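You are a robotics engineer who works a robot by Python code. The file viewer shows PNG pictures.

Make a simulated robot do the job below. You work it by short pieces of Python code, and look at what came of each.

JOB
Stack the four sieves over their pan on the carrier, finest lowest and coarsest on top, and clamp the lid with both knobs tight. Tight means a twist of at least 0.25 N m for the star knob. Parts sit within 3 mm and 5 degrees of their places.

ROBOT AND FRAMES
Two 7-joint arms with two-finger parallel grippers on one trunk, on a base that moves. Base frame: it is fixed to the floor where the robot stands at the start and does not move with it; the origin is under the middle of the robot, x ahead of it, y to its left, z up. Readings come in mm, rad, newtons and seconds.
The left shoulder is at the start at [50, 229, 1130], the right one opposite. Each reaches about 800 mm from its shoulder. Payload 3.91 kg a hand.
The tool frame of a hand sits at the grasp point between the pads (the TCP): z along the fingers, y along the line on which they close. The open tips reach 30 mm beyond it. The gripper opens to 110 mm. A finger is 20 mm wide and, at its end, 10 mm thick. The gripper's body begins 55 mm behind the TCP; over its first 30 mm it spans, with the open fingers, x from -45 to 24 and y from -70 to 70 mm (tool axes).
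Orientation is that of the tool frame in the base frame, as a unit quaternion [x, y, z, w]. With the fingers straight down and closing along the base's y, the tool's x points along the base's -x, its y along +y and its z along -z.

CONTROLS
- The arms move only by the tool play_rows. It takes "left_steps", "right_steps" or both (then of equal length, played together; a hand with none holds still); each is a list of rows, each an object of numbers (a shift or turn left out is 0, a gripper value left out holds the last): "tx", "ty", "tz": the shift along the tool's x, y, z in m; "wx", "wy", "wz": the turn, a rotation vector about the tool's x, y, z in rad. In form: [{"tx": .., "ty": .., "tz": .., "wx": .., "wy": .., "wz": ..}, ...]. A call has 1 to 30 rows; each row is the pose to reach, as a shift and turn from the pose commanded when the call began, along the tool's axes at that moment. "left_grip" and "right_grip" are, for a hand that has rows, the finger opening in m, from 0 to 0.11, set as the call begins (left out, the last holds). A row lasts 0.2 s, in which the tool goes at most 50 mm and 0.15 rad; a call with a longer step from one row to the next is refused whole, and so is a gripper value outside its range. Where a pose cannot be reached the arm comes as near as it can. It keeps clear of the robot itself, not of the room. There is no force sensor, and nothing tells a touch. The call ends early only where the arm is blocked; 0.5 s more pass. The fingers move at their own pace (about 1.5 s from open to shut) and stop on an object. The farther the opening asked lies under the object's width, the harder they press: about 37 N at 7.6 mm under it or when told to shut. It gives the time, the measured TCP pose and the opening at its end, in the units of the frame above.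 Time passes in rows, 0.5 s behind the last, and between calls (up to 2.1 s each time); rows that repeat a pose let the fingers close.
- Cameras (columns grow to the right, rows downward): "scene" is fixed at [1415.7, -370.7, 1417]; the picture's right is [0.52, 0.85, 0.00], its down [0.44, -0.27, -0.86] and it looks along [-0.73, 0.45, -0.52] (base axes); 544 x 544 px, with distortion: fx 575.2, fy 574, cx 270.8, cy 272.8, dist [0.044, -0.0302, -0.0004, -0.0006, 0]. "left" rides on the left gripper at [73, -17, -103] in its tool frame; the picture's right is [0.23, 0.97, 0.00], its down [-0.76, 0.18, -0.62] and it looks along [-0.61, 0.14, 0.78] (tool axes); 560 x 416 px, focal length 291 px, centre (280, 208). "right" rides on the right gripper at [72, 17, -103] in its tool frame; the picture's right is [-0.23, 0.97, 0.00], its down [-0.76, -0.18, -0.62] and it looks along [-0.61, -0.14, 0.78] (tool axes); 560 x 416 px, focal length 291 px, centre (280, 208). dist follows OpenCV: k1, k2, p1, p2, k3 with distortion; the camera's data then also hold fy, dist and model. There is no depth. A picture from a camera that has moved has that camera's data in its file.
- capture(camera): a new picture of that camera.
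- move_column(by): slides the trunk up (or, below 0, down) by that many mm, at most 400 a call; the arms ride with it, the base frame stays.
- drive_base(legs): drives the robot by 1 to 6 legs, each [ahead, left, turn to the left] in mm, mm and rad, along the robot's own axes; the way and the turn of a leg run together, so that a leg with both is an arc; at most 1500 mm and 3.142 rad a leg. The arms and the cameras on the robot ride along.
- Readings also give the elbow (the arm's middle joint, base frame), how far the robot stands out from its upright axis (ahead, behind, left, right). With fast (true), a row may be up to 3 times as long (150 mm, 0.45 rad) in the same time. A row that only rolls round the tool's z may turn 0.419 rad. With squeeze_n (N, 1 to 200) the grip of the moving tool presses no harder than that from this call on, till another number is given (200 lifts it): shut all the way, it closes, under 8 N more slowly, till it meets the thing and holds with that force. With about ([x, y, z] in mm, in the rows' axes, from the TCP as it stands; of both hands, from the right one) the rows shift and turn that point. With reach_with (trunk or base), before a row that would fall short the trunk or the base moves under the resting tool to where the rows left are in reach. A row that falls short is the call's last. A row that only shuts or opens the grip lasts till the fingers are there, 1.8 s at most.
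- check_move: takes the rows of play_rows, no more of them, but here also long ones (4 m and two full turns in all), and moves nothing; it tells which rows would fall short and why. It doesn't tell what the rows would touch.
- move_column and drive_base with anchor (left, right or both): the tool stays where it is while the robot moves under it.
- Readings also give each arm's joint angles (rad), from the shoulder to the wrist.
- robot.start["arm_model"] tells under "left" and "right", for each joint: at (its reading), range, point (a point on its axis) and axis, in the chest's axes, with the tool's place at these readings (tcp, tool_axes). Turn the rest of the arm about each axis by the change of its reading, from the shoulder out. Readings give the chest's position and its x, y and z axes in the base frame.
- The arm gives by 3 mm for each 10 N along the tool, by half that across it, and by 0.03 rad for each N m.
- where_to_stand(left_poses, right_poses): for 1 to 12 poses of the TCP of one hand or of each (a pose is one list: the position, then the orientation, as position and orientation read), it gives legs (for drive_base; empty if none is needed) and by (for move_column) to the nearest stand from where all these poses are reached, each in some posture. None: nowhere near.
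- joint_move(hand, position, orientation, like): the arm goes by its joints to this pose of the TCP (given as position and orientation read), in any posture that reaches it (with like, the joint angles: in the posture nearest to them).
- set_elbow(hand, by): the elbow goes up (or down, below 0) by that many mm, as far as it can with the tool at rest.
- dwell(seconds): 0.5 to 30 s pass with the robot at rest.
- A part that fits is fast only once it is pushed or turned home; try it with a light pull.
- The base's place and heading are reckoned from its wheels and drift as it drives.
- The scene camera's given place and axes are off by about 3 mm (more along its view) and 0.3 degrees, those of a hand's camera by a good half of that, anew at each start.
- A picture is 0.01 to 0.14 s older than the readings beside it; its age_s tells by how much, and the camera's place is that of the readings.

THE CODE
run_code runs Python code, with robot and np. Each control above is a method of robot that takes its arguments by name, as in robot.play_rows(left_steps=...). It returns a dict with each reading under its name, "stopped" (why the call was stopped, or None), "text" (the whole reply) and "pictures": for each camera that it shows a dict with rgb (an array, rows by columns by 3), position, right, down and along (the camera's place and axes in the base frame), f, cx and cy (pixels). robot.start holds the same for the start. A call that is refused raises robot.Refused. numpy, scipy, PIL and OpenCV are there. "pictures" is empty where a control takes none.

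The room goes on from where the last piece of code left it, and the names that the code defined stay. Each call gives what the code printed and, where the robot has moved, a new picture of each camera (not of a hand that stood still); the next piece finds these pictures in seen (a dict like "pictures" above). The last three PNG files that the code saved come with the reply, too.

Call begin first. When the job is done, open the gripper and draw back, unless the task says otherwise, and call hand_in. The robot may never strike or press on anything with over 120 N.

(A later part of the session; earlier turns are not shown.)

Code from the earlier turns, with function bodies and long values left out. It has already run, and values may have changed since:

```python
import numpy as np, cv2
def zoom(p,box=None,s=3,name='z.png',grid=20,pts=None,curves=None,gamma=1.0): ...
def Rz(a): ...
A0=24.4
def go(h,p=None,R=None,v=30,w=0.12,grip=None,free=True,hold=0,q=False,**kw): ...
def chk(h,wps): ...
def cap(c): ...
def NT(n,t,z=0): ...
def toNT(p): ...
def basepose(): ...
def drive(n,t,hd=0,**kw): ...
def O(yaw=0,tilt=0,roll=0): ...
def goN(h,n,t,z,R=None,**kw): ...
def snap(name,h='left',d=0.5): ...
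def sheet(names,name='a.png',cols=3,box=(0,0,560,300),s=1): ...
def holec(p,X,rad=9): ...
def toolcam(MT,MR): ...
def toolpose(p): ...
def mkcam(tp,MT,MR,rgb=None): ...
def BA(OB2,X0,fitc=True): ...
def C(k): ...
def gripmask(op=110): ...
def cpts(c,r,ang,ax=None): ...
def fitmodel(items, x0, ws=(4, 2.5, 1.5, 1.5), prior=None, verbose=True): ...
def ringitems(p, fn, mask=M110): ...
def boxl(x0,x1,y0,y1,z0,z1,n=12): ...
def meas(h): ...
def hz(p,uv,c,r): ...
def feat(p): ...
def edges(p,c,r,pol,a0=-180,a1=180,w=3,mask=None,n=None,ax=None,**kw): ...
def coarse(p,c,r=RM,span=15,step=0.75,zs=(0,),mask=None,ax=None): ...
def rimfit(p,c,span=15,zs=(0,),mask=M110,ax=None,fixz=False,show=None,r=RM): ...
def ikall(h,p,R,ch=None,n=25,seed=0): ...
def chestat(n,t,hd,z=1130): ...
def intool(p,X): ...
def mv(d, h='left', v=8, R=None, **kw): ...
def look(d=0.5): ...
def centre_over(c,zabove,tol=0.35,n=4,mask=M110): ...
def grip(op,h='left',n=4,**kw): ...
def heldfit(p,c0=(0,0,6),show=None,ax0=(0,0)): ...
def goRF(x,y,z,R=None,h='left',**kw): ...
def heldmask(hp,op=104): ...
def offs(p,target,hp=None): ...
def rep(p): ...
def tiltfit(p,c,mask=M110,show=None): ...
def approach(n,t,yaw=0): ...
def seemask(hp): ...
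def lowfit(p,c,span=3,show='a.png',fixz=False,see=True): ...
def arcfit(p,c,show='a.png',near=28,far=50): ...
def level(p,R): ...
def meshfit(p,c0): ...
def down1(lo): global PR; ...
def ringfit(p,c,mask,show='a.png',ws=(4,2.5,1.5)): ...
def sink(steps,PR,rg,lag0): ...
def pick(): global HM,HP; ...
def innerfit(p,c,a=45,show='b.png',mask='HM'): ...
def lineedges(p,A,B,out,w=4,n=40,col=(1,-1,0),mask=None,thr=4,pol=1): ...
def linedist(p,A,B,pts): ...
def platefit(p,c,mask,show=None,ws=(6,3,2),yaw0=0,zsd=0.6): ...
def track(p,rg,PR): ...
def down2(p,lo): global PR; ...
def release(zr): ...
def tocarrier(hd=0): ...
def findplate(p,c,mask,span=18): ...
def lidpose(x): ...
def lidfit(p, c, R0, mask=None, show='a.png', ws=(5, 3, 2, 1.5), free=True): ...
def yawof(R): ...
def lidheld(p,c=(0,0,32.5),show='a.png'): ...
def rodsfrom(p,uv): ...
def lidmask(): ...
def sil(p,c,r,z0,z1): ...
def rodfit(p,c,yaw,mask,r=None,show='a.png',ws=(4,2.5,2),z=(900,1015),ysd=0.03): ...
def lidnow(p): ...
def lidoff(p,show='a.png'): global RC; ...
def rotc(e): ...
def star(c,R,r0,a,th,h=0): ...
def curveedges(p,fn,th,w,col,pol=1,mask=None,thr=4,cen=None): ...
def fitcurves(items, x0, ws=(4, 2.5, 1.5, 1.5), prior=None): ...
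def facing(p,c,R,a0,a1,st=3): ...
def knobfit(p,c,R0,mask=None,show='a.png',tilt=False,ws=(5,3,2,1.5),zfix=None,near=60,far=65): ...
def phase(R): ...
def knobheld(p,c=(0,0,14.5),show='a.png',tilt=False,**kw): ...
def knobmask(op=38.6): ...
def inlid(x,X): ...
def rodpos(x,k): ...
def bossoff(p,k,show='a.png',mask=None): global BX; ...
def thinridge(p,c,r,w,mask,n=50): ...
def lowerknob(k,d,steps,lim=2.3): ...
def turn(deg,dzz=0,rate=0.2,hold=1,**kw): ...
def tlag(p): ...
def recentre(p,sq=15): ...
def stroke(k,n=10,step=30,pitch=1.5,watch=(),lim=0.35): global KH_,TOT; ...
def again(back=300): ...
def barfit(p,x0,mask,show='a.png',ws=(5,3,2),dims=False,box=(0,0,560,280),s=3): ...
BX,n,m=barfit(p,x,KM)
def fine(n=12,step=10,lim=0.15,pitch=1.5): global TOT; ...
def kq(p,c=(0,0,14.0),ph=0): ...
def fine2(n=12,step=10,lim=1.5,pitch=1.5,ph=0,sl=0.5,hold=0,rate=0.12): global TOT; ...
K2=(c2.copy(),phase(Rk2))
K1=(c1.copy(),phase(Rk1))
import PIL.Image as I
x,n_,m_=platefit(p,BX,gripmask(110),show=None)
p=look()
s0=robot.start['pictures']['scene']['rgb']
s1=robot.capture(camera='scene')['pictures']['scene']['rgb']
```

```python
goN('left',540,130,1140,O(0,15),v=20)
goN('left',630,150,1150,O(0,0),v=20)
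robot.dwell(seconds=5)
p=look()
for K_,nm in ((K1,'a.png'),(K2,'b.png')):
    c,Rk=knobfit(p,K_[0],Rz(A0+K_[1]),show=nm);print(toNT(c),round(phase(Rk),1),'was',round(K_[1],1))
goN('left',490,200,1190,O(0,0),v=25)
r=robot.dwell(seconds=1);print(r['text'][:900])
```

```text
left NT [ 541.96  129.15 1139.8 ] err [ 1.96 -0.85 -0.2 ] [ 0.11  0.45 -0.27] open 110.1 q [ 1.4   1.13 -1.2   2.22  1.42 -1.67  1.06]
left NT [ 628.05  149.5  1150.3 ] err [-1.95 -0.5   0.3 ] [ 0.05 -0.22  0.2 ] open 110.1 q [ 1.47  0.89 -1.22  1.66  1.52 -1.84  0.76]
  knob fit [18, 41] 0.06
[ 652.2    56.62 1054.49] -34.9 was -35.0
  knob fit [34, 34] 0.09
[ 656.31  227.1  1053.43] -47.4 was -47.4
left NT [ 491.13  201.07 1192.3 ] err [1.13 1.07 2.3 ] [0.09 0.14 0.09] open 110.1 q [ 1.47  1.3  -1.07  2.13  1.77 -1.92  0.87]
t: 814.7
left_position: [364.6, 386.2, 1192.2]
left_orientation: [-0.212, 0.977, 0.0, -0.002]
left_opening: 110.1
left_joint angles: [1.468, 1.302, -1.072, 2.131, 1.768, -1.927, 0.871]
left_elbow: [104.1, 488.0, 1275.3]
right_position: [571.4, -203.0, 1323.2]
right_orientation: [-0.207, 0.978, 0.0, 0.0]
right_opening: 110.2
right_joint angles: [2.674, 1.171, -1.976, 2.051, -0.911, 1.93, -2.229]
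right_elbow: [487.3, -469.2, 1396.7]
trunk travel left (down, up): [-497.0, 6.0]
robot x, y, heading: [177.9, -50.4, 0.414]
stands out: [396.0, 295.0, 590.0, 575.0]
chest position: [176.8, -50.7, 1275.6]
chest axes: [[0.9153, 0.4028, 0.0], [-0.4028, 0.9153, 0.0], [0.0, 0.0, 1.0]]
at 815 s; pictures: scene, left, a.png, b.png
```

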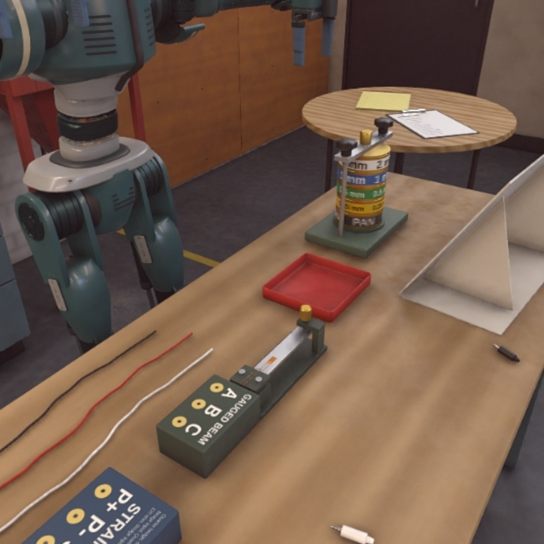

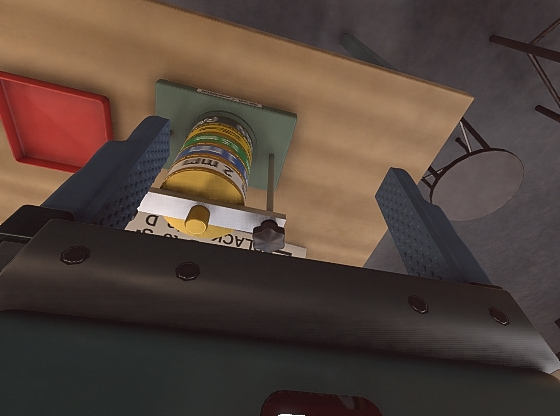

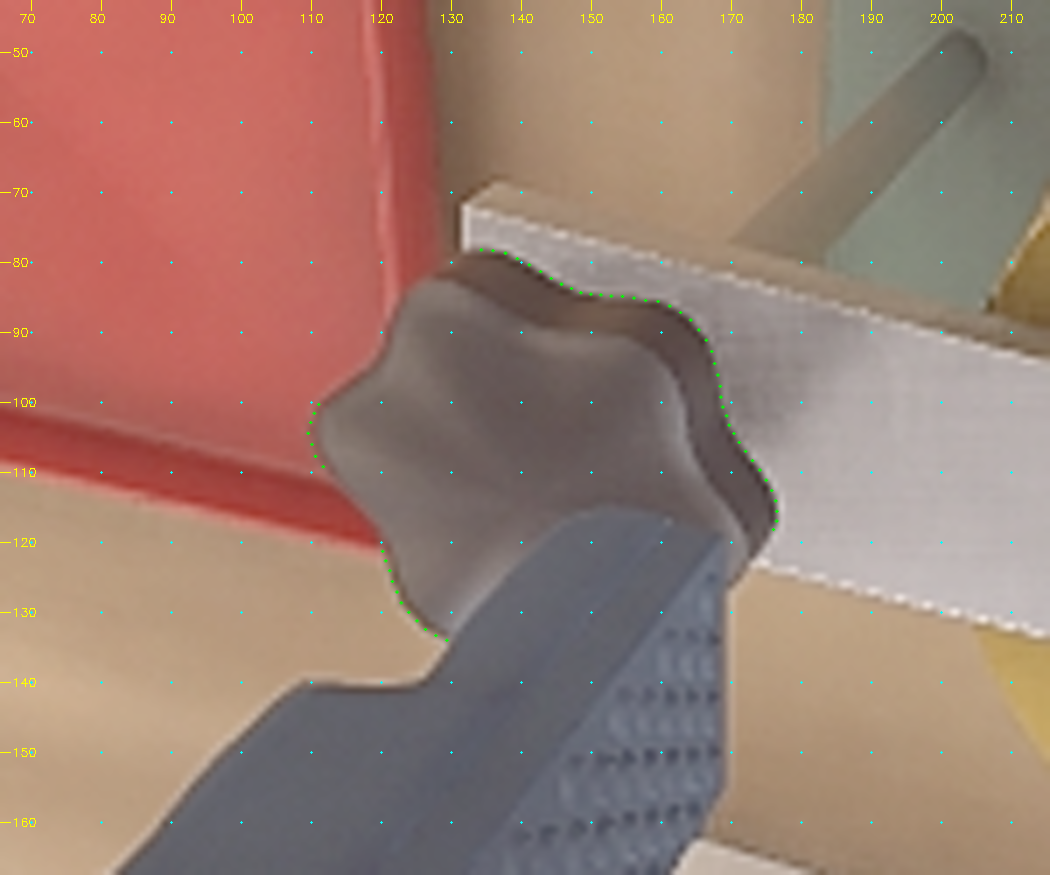

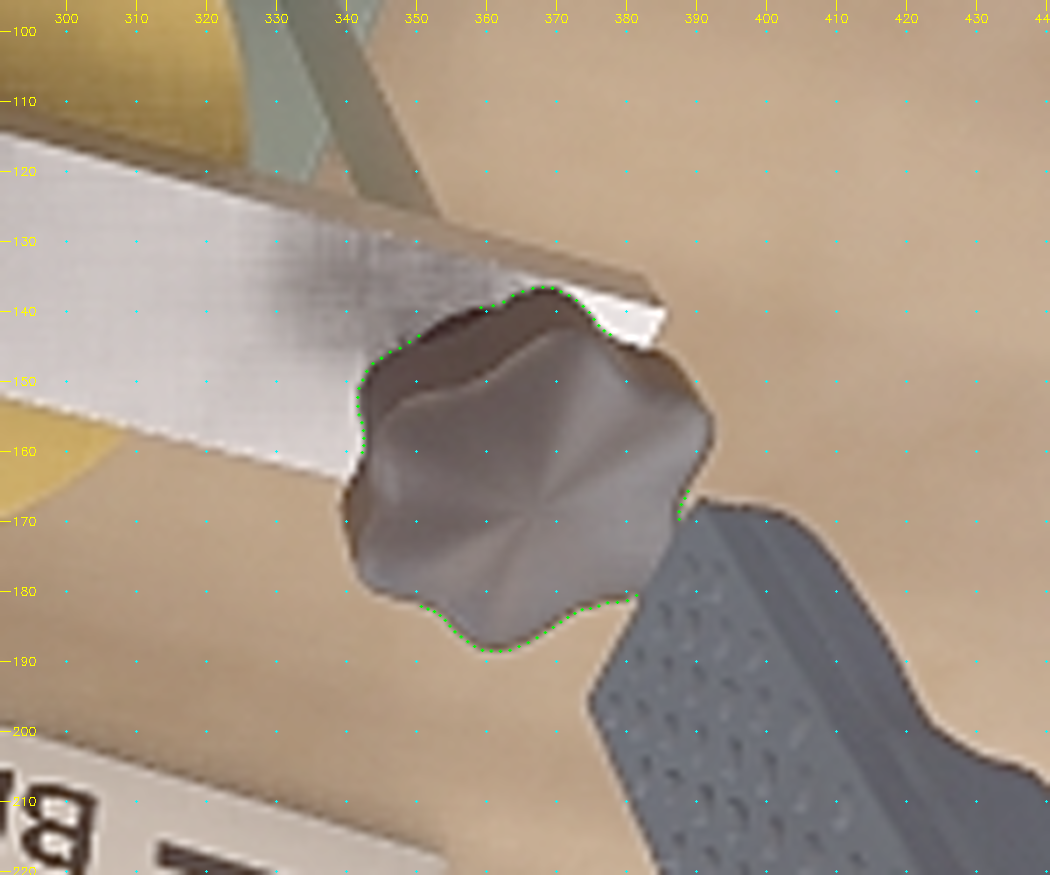

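Request:
hand_in()

```text
Handed in.
```

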